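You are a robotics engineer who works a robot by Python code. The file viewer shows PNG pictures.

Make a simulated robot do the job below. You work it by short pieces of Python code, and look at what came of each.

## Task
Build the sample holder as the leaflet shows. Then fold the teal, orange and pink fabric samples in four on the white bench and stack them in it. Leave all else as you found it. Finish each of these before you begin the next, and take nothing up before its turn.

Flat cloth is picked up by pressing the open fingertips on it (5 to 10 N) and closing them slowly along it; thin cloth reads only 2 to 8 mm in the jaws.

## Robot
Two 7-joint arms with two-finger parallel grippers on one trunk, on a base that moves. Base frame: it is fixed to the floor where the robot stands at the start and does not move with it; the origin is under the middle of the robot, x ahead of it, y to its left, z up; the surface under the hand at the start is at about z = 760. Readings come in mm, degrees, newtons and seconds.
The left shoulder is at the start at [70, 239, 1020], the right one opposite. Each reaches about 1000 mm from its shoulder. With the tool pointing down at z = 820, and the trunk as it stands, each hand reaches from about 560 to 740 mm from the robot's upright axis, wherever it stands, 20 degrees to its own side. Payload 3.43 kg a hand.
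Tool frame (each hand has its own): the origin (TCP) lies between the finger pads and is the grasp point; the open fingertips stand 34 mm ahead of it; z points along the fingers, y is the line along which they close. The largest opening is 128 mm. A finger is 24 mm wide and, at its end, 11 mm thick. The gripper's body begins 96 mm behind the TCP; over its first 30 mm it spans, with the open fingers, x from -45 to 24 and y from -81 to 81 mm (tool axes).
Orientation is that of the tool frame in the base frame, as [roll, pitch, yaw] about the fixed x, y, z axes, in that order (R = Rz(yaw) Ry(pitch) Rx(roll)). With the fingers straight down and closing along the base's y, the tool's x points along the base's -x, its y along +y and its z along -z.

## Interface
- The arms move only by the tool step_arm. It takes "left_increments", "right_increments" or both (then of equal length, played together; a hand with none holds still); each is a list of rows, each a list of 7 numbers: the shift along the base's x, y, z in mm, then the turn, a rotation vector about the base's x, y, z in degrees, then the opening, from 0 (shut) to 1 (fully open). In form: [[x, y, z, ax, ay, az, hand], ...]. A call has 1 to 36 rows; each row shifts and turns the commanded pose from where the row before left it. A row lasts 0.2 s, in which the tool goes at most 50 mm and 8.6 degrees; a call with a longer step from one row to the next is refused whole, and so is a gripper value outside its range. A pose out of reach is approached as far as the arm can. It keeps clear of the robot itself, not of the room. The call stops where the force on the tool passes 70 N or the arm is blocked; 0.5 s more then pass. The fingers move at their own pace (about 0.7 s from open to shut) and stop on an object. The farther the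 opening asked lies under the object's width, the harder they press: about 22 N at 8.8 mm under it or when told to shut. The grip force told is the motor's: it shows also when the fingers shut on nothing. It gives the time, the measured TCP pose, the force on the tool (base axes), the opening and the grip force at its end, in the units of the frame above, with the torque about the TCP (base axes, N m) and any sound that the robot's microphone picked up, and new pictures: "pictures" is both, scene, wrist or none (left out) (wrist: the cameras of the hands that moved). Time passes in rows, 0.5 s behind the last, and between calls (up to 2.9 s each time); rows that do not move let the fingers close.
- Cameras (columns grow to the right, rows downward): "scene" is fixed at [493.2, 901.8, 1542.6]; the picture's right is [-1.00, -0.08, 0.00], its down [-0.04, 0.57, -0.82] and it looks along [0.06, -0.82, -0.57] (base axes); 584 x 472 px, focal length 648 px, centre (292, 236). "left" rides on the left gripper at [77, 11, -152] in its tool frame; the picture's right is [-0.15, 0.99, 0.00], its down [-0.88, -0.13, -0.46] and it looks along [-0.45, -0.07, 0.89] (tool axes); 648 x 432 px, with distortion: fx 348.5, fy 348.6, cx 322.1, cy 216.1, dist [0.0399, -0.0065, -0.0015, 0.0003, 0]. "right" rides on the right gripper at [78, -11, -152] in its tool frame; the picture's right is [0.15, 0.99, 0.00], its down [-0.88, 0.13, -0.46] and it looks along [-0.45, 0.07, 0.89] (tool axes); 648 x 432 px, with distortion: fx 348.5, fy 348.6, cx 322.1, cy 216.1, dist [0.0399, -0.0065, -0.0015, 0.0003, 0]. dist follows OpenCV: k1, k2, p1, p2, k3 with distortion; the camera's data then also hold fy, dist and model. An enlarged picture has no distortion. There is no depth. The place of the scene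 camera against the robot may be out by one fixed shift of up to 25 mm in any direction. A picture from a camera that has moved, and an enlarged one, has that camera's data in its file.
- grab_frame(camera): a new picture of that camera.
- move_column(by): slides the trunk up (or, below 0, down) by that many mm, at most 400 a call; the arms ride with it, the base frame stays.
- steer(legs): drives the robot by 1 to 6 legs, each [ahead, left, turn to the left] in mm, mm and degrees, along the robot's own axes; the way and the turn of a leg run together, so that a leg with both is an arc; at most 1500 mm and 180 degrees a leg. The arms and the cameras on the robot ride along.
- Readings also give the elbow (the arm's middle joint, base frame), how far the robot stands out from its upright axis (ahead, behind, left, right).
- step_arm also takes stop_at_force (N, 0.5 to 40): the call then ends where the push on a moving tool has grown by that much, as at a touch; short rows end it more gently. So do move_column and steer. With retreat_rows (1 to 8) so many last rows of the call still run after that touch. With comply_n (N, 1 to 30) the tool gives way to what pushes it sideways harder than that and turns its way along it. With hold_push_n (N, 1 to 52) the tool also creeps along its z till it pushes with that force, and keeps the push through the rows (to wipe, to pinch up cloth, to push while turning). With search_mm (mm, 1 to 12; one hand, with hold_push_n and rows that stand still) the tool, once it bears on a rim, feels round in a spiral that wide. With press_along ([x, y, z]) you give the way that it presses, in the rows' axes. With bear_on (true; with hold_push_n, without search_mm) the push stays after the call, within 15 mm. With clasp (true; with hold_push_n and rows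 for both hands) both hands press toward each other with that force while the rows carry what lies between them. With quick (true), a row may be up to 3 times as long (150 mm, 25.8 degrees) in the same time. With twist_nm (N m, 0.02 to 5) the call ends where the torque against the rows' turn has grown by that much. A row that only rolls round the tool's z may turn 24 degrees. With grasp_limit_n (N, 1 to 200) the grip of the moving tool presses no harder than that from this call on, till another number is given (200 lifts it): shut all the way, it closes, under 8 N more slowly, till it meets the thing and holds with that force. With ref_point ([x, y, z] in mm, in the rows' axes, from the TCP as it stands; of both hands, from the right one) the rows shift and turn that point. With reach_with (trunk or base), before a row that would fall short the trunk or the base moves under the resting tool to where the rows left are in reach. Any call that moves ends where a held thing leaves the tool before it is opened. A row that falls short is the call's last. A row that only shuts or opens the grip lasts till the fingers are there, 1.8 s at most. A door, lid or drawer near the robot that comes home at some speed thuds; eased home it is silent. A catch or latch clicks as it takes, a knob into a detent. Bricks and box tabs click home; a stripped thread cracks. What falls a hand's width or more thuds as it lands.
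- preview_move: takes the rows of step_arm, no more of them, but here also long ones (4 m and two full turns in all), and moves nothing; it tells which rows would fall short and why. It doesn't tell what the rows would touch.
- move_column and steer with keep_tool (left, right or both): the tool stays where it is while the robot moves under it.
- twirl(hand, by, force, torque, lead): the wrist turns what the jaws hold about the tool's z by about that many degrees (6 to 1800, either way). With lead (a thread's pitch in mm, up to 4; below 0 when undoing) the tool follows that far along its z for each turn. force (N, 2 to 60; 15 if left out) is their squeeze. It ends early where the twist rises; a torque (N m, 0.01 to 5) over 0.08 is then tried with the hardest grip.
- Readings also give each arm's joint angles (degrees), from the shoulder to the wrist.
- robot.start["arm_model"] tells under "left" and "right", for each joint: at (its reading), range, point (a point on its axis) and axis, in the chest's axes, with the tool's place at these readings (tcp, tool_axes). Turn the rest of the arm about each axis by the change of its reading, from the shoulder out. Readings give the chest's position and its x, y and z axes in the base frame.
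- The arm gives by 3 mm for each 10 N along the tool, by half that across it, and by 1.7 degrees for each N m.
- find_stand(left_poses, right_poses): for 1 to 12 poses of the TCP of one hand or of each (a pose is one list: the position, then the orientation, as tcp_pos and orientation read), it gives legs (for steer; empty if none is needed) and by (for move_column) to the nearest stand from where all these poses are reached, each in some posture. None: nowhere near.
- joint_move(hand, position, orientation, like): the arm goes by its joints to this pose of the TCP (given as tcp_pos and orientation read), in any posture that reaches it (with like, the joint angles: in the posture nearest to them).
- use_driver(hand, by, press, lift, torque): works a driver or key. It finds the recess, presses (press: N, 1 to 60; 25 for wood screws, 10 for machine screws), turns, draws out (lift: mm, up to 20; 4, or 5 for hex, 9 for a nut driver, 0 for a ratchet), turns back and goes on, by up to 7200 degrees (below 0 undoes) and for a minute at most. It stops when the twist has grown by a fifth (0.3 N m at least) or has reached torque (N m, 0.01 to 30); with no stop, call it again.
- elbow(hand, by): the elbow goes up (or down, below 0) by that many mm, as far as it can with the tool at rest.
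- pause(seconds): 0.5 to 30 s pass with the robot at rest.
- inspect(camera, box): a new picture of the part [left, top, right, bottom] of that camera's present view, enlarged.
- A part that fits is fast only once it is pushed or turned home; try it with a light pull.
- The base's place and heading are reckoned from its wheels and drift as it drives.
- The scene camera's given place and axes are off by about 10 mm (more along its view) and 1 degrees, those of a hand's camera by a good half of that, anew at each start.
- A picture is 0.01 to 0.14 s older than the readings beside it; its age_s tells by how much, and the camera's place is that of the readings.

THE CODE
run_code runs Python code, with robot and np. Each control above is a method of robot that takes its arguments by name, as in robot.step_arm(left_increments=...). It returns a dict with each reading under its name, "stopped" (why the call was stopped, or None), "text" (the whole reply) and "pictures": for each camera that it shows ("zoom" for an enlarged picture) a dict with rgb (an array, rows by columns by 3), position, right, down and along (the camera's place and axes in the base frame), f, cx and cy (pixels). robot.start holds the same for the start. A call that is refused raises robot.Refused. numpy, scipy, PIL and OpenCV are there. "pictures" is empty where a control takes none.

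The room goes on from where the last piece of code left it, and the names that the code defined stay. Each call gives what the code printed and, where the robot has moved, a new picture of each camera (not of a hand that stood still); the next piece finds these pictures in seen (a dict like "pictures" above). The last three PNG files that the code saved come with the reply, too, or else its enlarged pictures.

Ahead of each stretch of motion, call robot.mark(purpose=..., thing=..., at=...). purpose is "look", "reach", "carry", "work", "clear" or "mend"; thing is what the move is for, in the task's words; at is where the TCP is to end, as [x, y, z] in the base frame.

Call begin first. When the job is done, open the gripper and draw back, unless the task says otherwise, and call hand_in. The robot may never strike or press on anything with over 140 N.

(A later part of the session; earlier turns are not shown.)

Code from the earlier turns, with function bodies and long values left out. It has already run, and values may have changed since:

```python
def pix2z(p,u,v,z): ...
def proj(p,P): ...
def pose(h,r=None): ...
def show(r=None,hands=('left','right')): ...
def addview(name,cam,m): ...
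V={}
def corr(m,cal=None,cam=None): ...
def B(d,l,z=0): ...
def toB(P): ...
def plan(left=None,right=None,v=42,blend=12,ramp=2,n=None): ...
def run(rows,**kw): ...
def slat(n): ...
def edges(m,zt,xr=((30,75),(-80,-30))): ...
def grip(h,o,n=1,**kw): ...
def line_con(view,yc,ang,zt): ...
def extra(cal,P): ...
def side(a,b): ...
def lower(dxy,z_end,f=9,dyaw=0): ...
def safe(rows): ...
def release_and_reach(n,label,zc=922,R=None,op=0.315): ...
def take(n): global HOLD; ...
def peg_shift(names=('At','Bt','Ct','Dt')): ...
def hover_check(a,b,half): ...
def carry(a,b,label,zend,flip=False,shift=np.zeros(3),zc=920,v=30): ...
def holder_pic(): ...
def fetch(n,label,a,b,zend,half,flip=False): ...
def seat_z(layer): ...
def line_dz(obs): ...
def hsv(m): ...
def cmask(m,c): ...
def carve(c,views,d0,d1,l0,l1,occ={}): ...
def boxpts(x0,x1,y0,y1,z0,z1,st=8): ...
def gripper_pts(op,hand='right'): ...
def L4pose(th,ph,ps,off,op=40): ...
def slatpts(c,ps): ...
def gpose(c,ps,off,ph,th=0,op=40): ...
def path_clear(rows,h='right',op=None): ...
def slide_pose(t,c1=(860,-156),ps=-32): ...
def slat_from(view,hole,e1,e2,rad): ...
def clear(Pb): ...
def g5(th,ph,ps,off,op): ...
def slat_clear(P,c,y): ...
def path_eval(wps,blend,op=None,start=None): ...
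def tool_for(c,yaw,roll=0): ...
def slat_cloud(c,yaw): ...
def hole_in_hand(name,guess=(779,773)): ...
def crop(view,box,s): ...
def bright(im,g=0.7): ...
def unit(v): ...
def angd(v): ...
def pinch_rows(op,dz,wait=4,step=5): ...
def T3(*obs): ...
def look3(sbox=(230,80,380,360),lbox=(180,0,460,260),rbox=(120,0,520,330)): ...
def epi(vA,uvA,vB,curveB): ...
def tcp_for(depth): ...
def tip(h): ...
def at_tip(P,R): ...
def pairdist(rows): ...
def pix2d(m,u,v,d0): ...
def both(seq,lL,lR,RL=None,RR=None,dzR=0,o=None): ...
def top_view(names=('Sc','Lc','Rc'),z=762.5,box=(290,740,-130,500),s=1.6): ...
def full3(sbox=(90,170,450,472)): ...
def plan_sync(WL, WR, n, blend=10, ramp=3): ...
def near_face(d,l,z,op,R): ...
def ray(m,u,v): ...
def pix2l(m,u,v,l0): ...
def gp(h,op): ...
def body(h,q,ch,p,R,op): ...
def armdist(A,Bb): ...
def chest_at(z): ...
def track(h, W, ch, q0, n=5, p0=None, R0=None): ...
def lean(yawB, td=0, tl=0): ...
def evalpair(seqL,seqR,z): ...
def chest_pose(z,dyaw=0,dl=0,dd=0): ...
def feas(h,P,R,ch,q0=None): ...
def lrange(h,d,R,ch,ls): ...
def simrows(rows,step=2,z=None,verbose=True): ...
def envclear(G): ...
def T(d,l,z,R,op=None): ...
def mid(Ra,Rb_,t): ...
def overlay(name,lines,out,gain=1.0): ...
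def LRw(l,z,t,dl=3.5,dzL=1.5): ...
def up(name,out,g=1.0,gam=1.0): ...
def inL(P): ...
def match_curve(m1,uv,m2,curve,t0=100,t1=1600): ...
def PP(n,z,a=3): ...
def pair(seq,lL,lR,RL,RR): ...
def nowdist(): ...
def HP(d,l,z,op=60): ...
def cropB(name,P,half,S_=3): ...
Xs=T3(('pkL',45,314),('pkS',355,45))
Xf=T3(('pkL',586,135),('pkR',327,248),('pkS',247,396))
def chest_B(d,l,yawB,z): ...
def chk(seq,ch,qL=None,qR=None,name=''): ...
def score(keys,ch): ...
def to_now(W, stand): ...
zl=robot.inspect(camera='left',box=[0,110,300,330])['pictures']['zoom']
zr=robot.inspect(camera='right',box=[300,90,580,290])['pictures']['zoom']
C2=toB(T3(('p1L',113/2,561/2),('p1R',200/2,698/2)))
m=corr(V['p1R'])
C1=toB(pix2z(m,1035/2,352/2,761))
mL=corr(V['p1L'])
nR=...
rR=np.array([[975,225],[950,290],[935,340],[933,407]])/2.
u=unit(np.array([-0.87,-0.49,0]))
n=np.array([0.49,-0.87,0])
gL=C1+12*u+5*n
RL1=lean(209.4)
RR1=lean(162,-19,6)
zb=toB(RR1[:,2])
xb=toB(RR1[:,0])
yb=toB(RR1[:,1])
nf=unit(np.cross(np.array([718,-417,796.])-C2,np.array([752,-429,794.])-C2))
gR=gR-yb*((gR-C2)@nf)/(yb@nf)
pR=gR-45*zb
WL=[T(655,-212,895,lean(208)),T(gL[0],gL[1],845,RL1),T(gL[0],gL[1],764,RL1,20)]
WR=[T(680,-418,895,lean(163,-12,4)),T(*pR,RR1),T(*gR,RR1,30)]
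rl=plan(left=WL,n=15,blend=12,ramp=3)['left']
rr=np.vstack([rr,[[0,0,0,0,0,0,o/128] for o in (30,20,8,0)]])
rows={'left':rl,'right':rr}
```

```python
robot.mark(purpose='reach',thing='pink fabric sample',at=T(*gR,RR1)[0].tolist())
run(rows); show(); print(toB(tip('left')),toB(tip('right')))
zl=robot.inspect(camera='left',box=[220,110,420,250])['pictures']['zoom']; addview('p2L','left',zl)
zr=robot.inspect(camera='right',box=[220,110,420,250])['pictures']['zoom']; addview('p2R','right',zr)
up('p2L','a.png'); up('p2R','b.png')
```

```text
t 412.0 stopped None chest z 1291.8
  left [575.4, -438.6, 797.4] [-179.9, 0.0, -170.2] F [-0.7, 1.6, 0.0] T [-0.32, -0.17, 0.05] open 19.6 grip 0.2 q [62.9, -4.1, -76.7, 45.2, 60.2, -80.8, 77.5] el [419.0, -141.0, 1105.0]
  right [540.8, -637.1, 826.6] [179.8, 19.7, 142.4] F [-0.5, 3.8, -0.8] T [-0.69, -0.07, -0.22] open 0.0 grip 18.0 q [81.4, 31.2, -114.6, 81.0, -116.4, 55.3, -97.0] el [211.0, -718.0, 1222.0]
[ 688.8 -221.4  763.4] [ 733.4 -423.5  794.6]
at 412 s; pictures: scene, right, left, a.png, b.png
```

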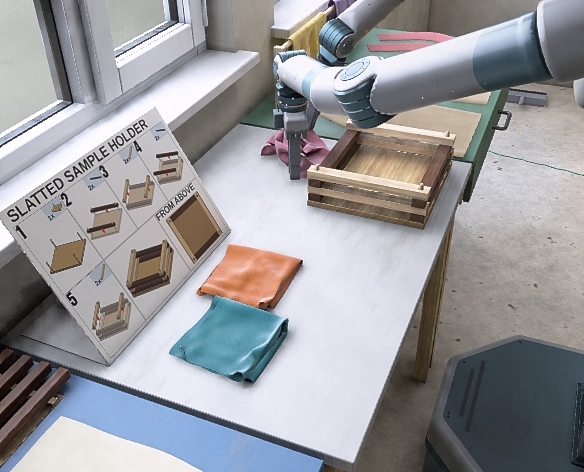

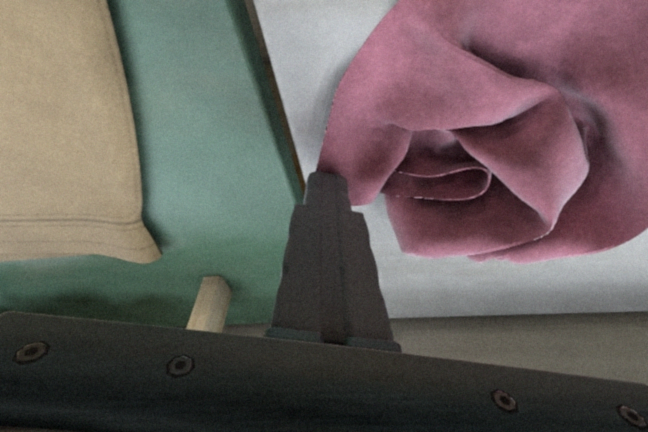

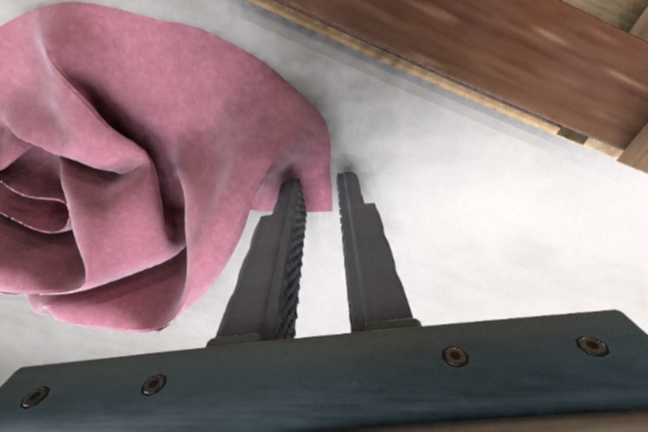

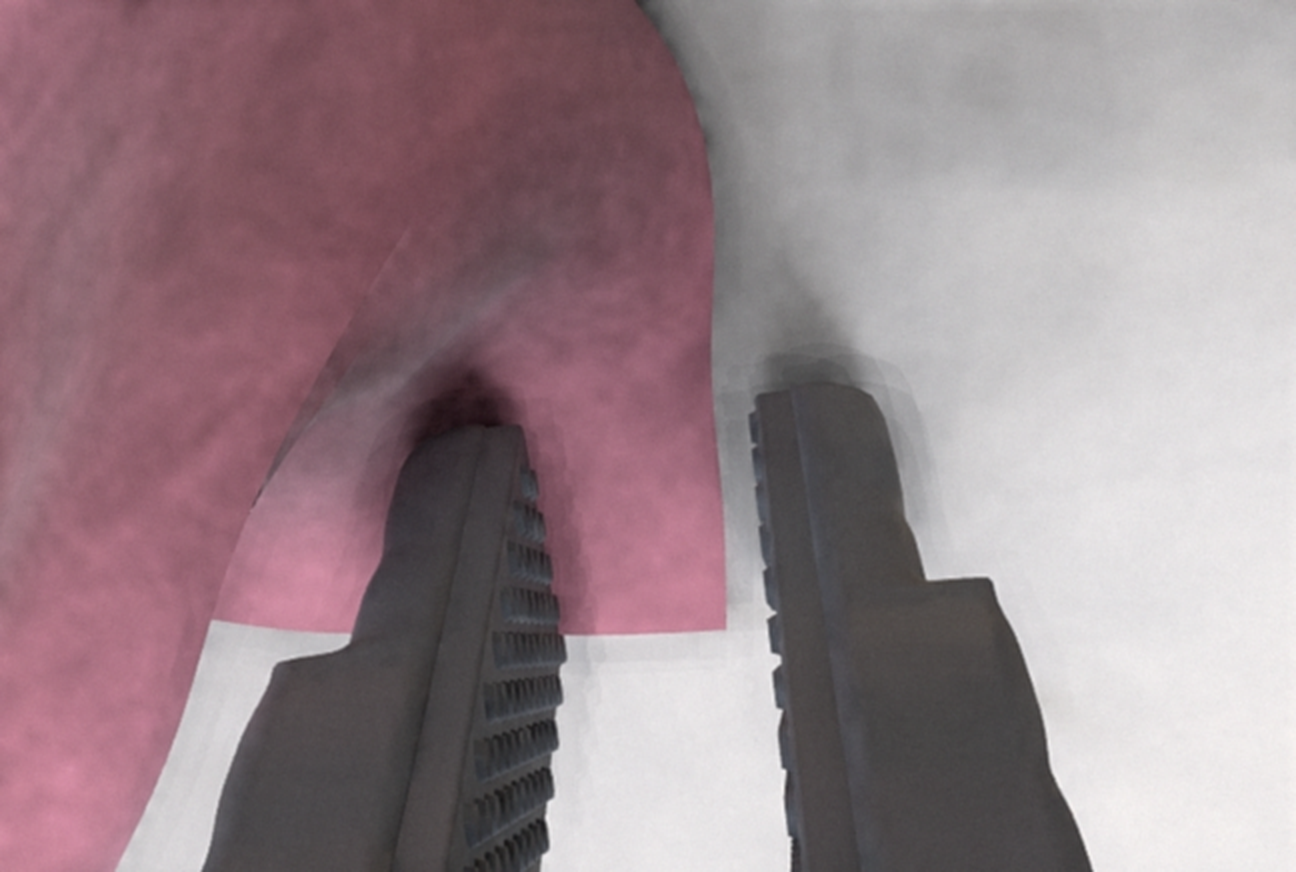

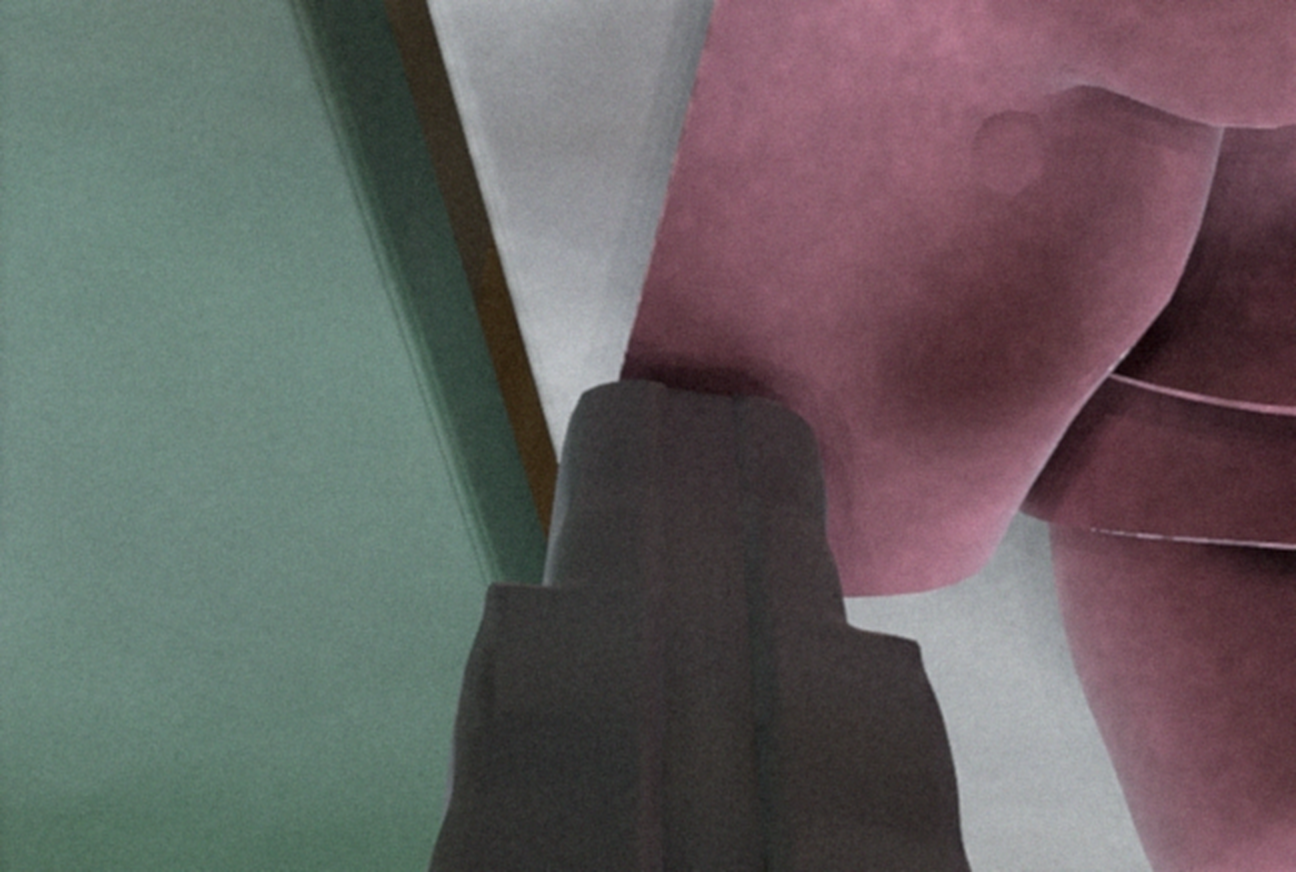

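```python
m=corr(dict(robot.grab_frame(camera='scene')['pictures']['scene'],cam='scene')); uv=proj(m,B(*C2)); print(uv)
zs=robot.inspect(camera='scene',box=[int(uv[0])-45,int(uv[1])-35,int(uv[0])+45,int(uv[1])+38])['pictures']['zoom']; addview('zs','scene',zs); up('zs','a.png')
zr=robot.inspect(camera='right',box=[275,140,385,215])['pictures']['zoom']; addview('zr','right',zr); up('zr','b.png',1.6,0.8)
print(proj(corr(V['zs']),B(*C2))*2, proj(corr(V['zs']),tip('right'))*2)
print(proj(corr(V['zr']),B(*C2))*2, proj(corr(V['zr']),tip('right'))*2)
```

```text
[307.2 121.7]
[586.6 461.8] [606.9 530.4]
[652.8 864. ] [580.6 583.5]
at 412 s; pictures: a.png, b.png
```

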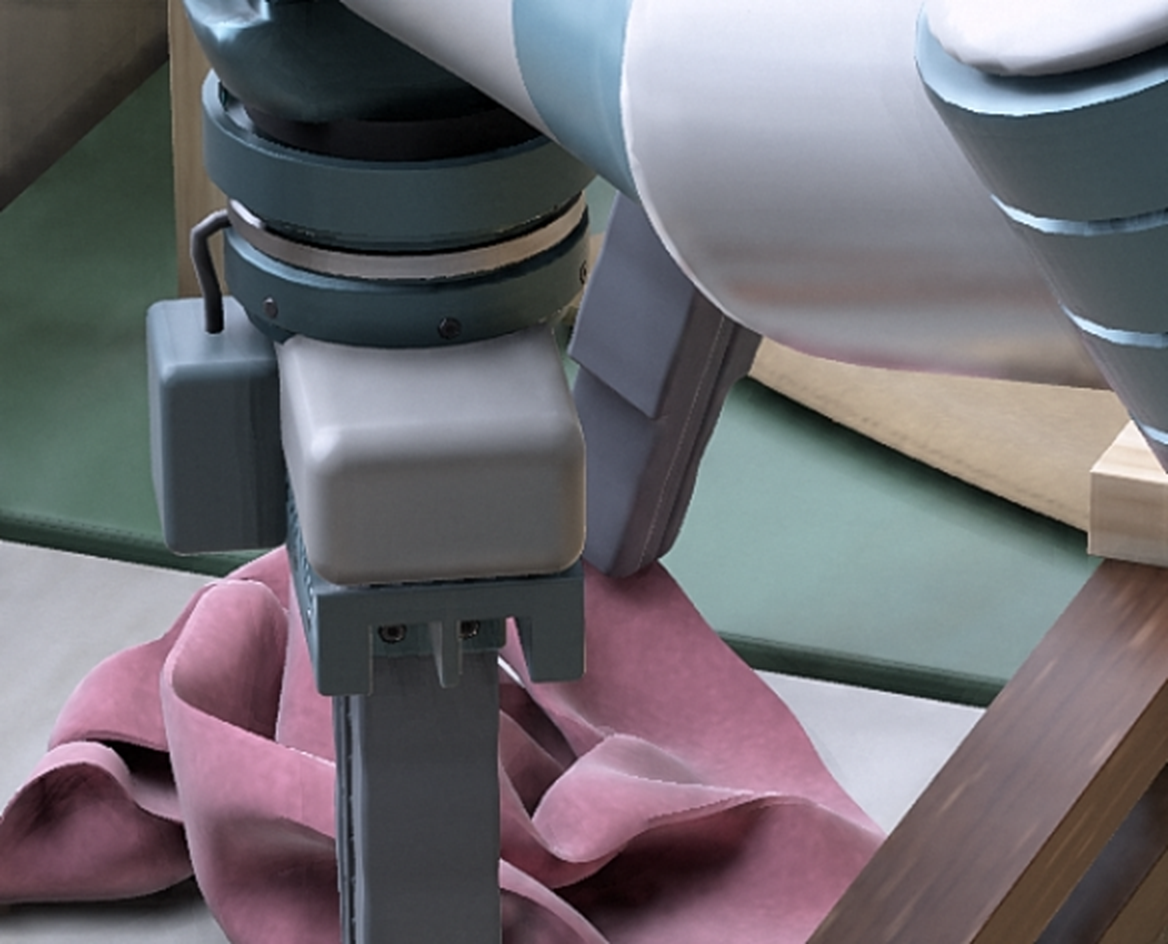

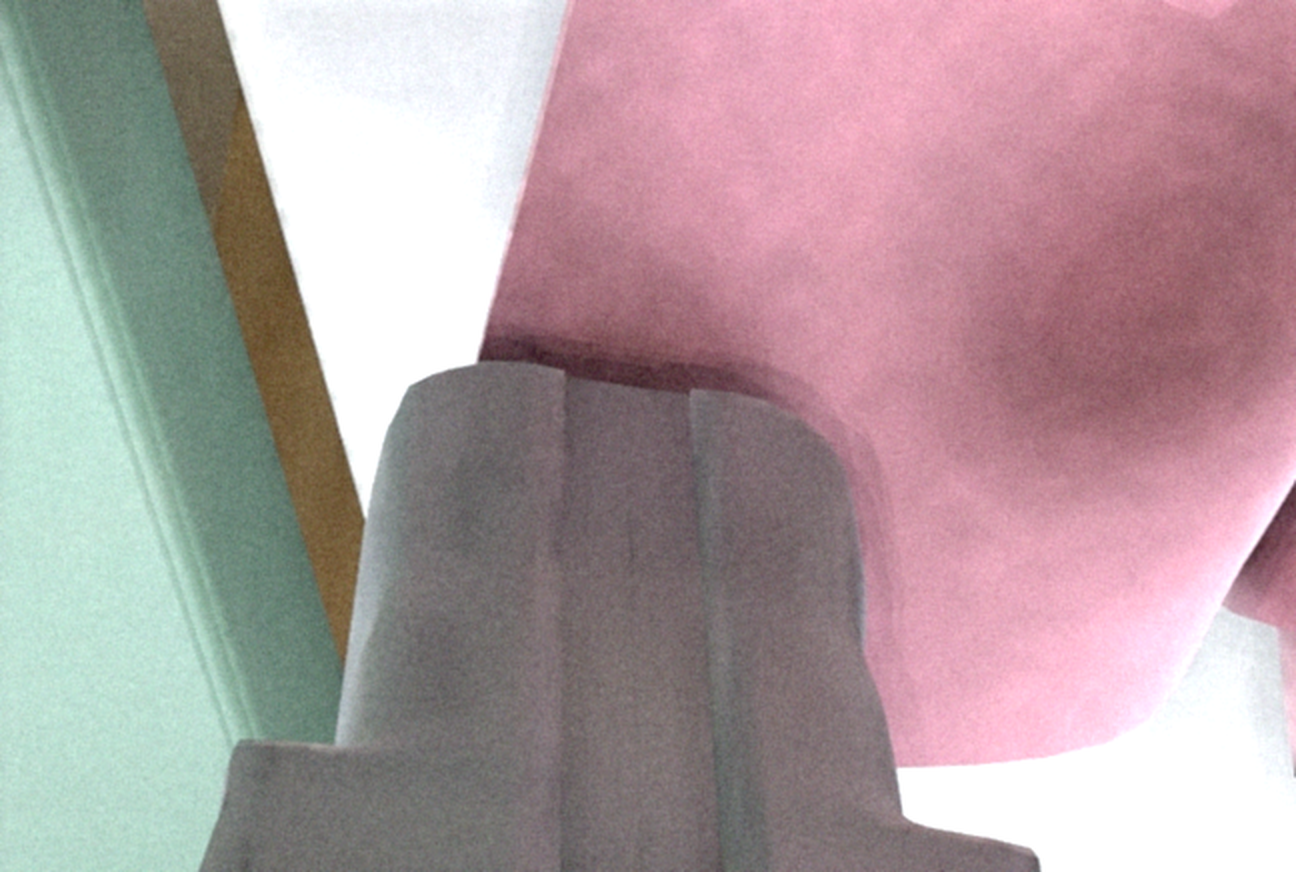

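```python
mr=corr(V['zr']); ms=corr(V['zs'])
old=np.array([[736.3,-419.9,810.9],[724.1,-418.5,801.4],[711.7,-415.7,791],[700+2.5,-413.3-2,780],[684.7,-405.8,770.1],[752,-429,794],[757.5,-420,788]])
for P in old: print(P,np.round(proj(mr,B(*P))*2),np.round(proj(ms,B(*P))*2))
p,R=pose('right')
cS=np.array([[660,560],[690,600],[725,643],[770,688],[800,725],[830,775],[885,835]])/2.
for uv in ((480,358),(500,260),(530,150),(568,5)):
    Q,e=match_curve(mr,np.array(uv)/2,ms,cS,100,400); print(Q,e,'tool',np.round(R.T@(B(*Q)-p),1))
for c in ([12,0,34],[-12,0,34],[12,0,20],[12,11,34],[12,-11,34]): print(c,np.round(proj(mr,p+R@np.array(c))*2),np.round(proj(ms,p+R@np.array(c))*2))
```

```text
[ 736.3 -419.9  810.9] [652. 863.] [587. 462.]
[ 724.1 -418.5  801.4] [647. 524.] [640. 517.]
[ 711.7 -415.7  791. ] [673. 155.] [692. 579.]
[ 702.5 -415.3  780. ] [ 658. -159.] [733. 636.]
[ 684.7 -405.8  770.1] [ 818. -670.] [798. 715.]
[ 752. -429.  794.] [537. 851.] [533. 508.]
[ 757.5 -420.   788. ] [728. 827.] [492. 548.]
[ 723.8 -427.   788.6] 2.0 tool [ 9.6 -6.3 36.9]
[ 720.1 -425.5  786. ] 0.3 tool [14.2 -6.1 38. ]
[ 716.1 -423.4  783.3] 0.1 tool [19.3 -5.3 39.1]
[ 710.7 -420.8  779.7] 0.3 tool [26.1 -4.5 40.5]
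[12, 0, 34] [619. 349.] [649. 564.]
[-12, 0, 34] [544. 805.] [565. 497.]
[12, 0, 20] [623. 457.] [668. 511.]
[12, 11, 34] [851. 383.] [615. 582.]
[12, -11, 34] [386. 316.] [684. 546.]
at 412 s; pictures: none, as the robot has not moved
```

```python
robot.mark(purpose='reach',thing='pink fabric sample',at=T(gL[0],gL[1],761,RL1)[0].tolist())
r=run({'left':pinch_rows(20,3,wait=3,step=4)},hold_push_n=6); show(); print(toB(tip('left')))
```

```text
t 418.9 stopped None chest z 1291.8
  left [576.3, -439.1, 795.5] [180.0, 0.1, -170.3] F [-0.5, 3.3, 5.9] T [-0.43, -0.01, 0.05] open 7.2 grip 7.6 q [62.8, -4.6, -76.6, 43.9, 60.0, -80.6, 76.7] el [417.0, -144.0, 1105.0]
  right [540.5, -637.0, 826.9] [179.8, 19.7, 142.4] F [-0.5, 3.6, -1.1] T [-0.68, -0.07, -0.23] open 0.0 grip 17.3 q [81.4, 31.2, -114.6, 80.9, -116.3, 55.3, -97.1] el [211.0, -717.0, 1221.0]
[ 689.9 -221.5  761.5]
at 419 s; pictures: scene, left
```

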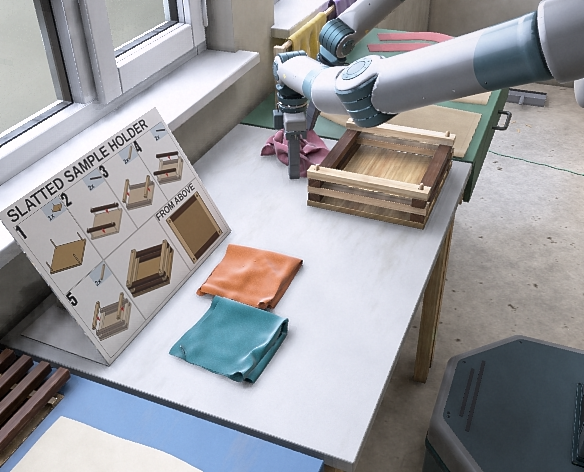

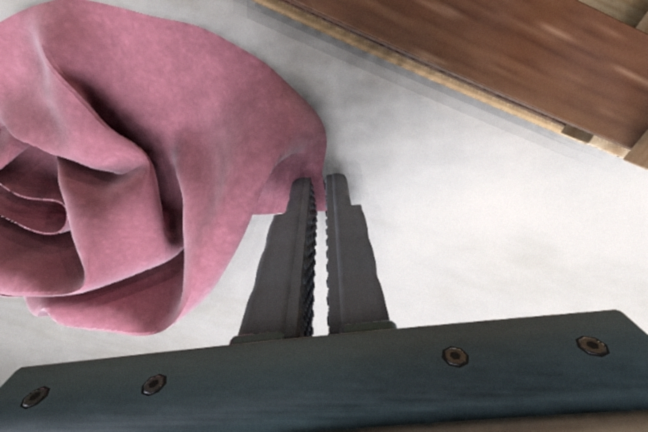

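```python
r=run({'left':np.array([[0,0,0,0,0,0,o/128] for o in (6.7,0,0,0)])}); show(); print(toB(tip('left')))
zl=robot.inspect(camera='left',box=[265,140,385,220])['pictures']['zoom']; addview('zl','left',zl); up('zl','a.png',1.3,0.9)
```

```text
t 421.1 stopped None chest z 1291.8
  left [576.7, -439.4, 796.5] [179.9, 0.1, -170.4] F [0.2, 2.8, -0.3] T [-0.54, -0.02, 0.04] open 0.0 grip 17.3 q [62.9, -4.6, -76.5, 44.2, 59.9, -80.8, 76.8] el [418.0, -144.0, 1105.0]
  right [540.9, -637.2, 826.8] [179.8, 19.7, 142.3] F [-1.0, 3.4, -1.0] T [-0.63, -0.17, -0.18] open 0.0 grip 17.6 q [81.4, 31.2, -114.6, 81.0, -116.3, 55.4, -97.0] el [211.0, -718.0, 1222.0]
[ 690.3 -221.6  762.5]
at 421 s; pictures: scene, left, a.png
```

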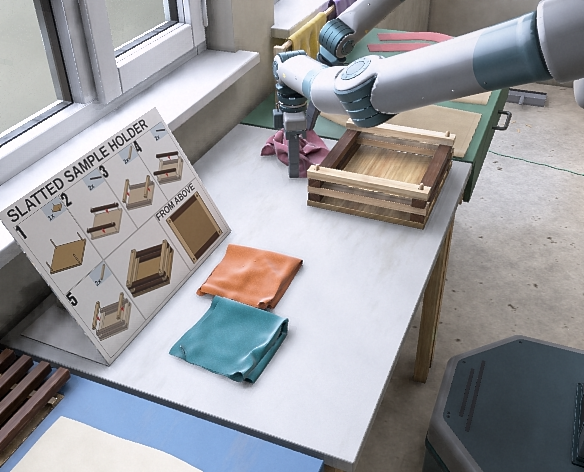

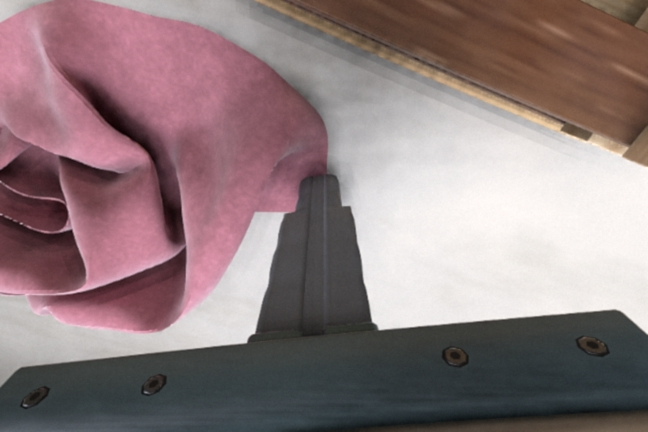

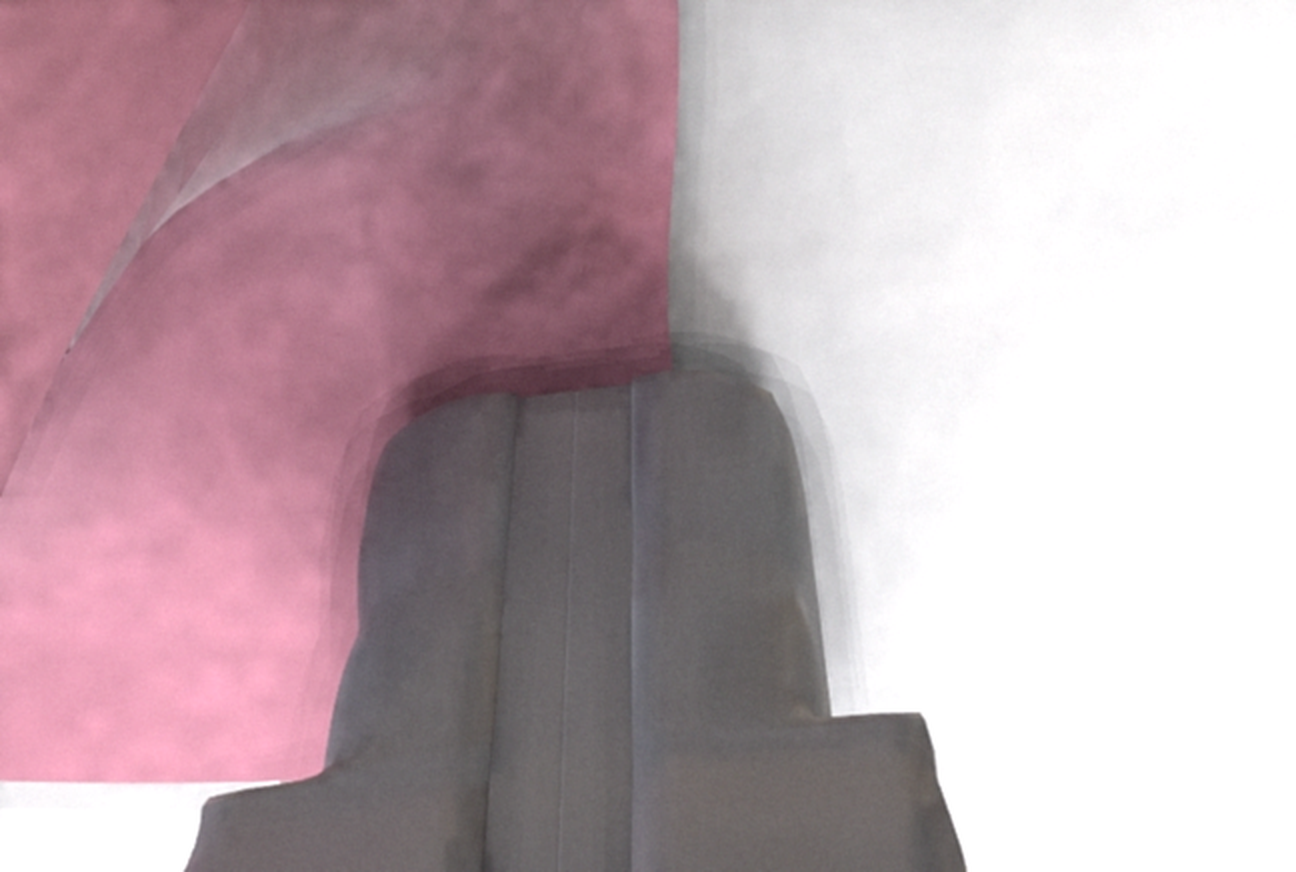

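```python
robot.mark(purpose='mend',thing='pink fabric sample',at=(pose('left')[0]+[0,0,20]).tolist())
pR_,RR_=pose('right')
rows={'left':np.array([[0,0,dz,0,0,0,0] for dz in (5,9,6)],float),'right':np.array([list(-RR_[:,2]*dz)+[0,0,0,0] for dz in (7,13,8)],float)}
run(rows); show(); print(toB(tip('left')),toB(tip('right')))
```

```text
t 422.2 stopped None chest z 1291.7
  left [575.8, -438.4, 812.6] [179.8, 0.1, -169.9] F [-0.1, 1.0, -0.9] T [-0.19, -0.08, 0.03] open 0.0 grip 17.5 q [63.5, -3.5, -75.9, 47.3, 60.0, -82.9, 78.7] el [424.0, -137.0, 1110.0]
  right [533.2, -631.5, 852.7] [179.8, 19.7, 142.4] F [-0.7, 3.5, -1.0] T [-0.65, -0.14, -0.21] open 0.0 grip 16.9 q [83.8, 32.8, -114.2, 85.6, -116.2, 57.9, -95.5] el [205.0, -726.0, 1238.0]
[ 689.1 -220.9  778.6] [ 724.3 -420.7  820.7]
at 422 s; pictures: scene, right, left
```

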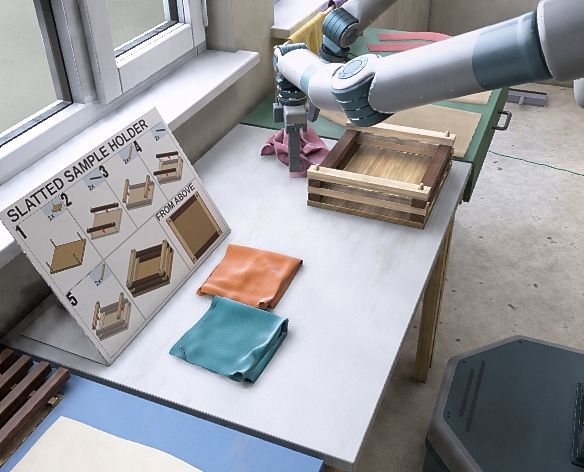

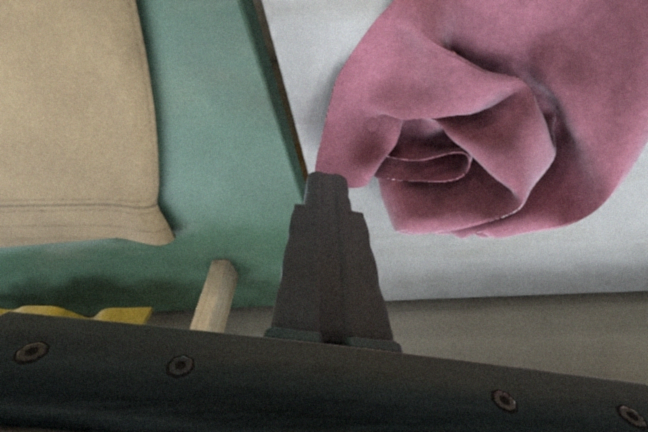

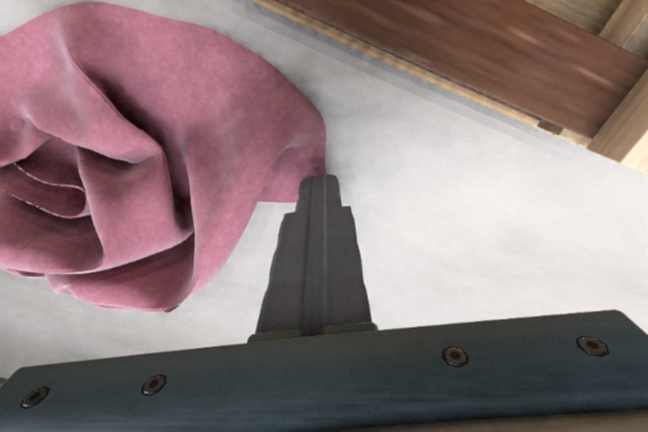

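```python
zl=robot.inspect(camera='left',box=[220,110,420,250])['pictures']['zoom']; addview('p3L','left',zl)
zr=robot.inspect(camera='right',box=[240,110,440,250])['pictures']['zoom']; addview('p3R','right',zr)
zs=robot.inspect(camera='scene',box=[255,100,355,185])['pictures']['zoom']; addview('p3S','scene',zs)
up('p3L','a.png',1.2,0.9); up('p3R','b.png',1.3,0.9); up('p3S','c.png')
```

```text
at 422 s; pictures: a.png, b.png, c.png
```

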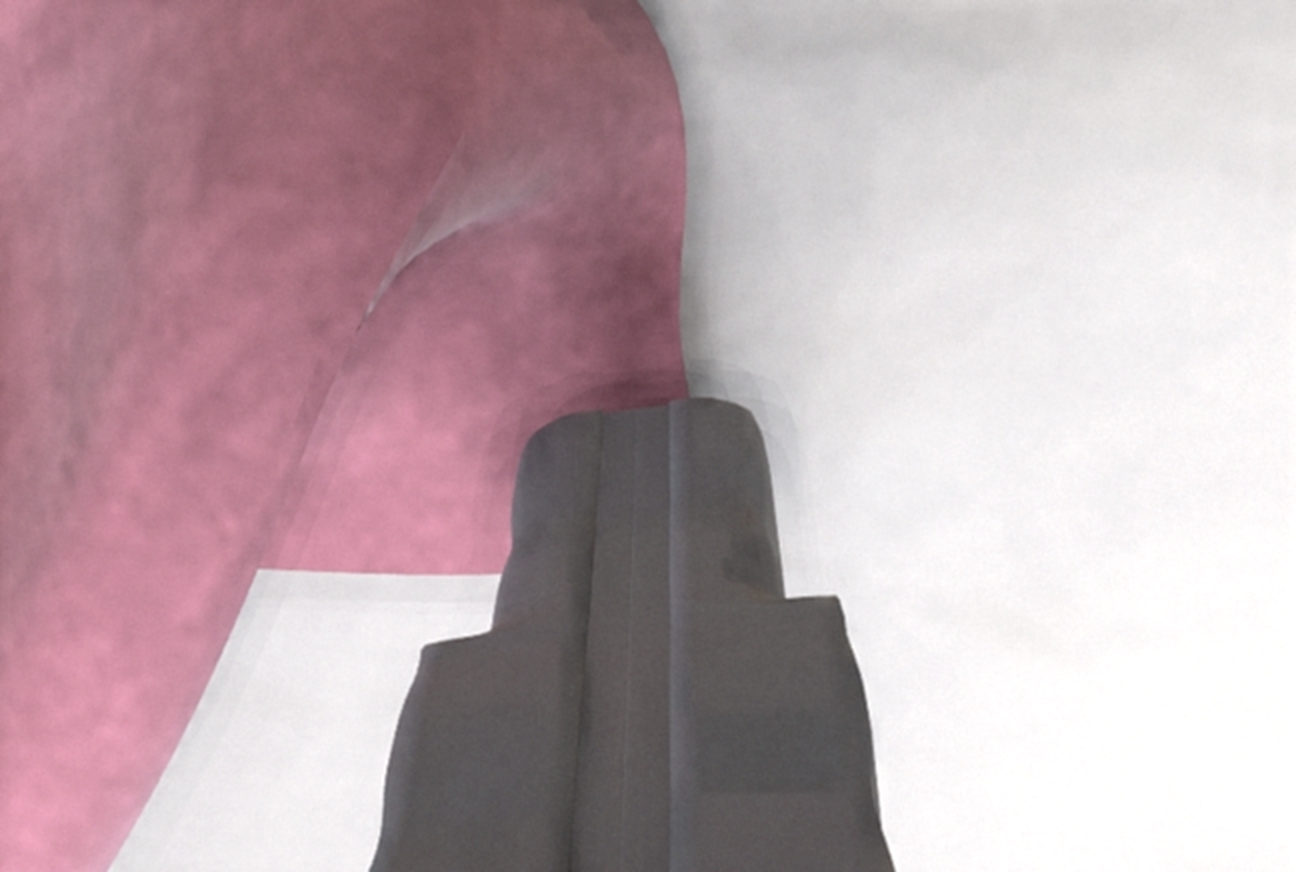

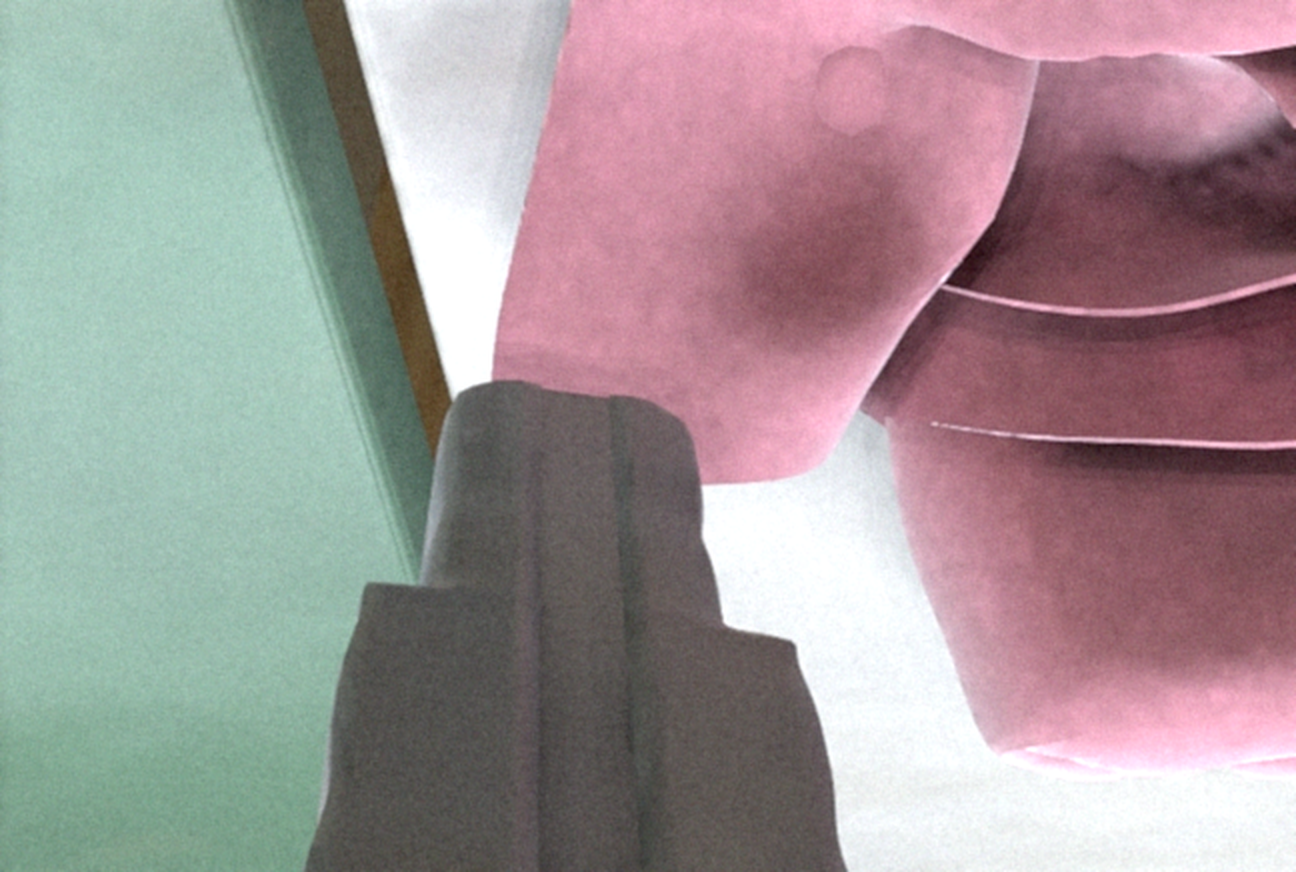

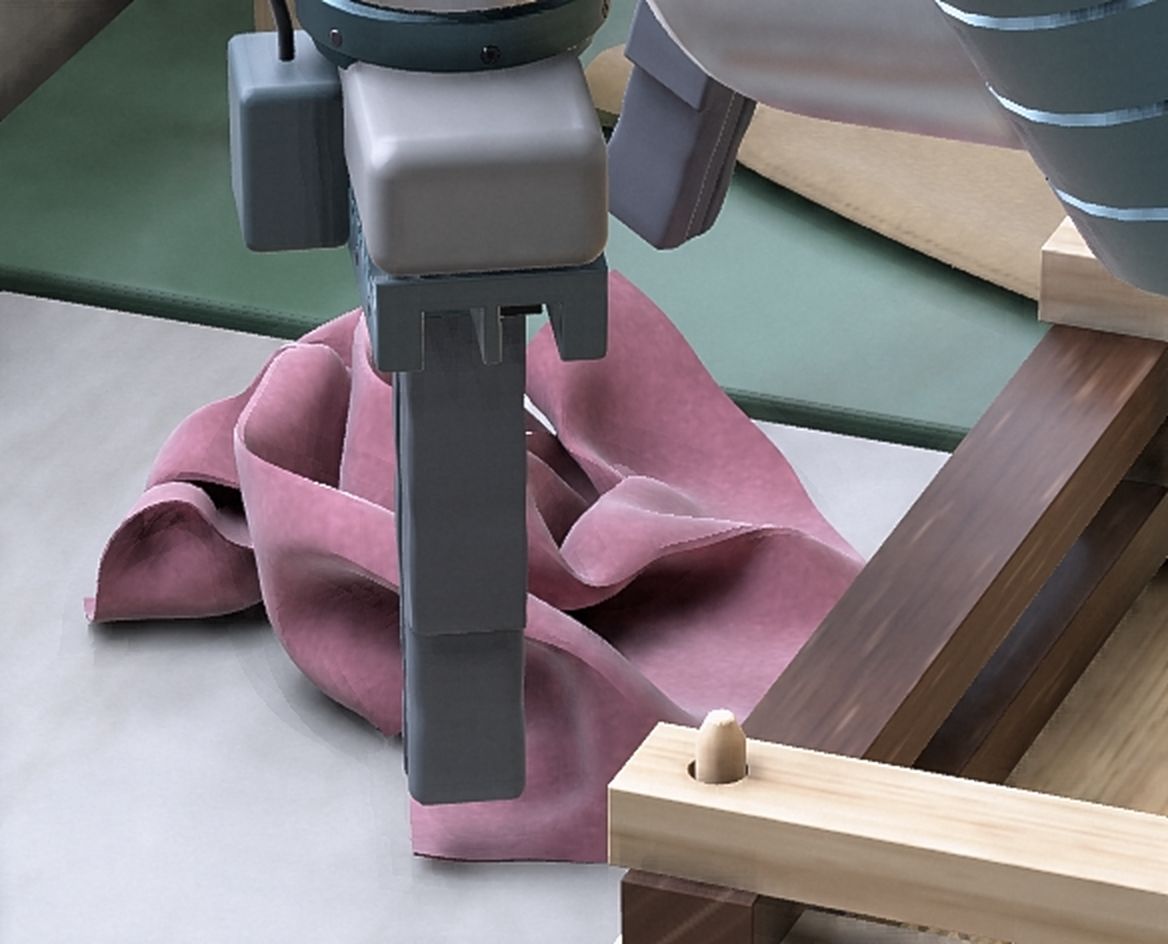

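```python
robot.mark(purpose='mend',thing='pink fabric sample',at=pose('right')[0].tolist())
run({'left':np.array([[0,0,0,0,0,0,30/128]]),'right':np.array([[0,0,0,0,0,0,40/128]])}); show()
zl=robot.inspect(camera='left',box=[220,110,420,250])['pictures']['zoom']; addview('p4L','left',zl)
zr=robot.inspect(camera='right',box=[240,110,440,250])['pictures']['zoom']; addview('p4R','right',zr)
zs=robot.inspect(camera='scene',box=[265,100,355,175])['pictures']['zoom']; addview('p4S','scene',zs)
up('p4L','a.png',1.2,0.9); up('p4R','b.png',1.3,0.9); up('p4S','c.png')
```

```text
t 422.8 stopped None chest z 1291.8
  left [576.0, -438.8, 813.4] [-179.8, 0.0, -169.9] F [-0.2, 2.4, -0.7] T [-0.44, -0.1, 0.03] open 30.0 grip 0.1 q [63.5, -3.2, -75.7, 47.7, 60.0, -82.7, 78.8] el [424.0, -136.0, 1109.0]
  right [533.1, -631.7, 852.5] [179.7, 19.6, 142.3] F [-0.6, 3.5, -1.4] T [-0.66, -0.13, -0.22] open 40.0 grip 0.0 q [83.7, 32.8, -114.2, 85.5, -116.1, 57.9, -95.6] el [205.0, -727.0, 1238.0]
at 423 s; pictures: scene, right, left, a.png, b.png, c.png
```

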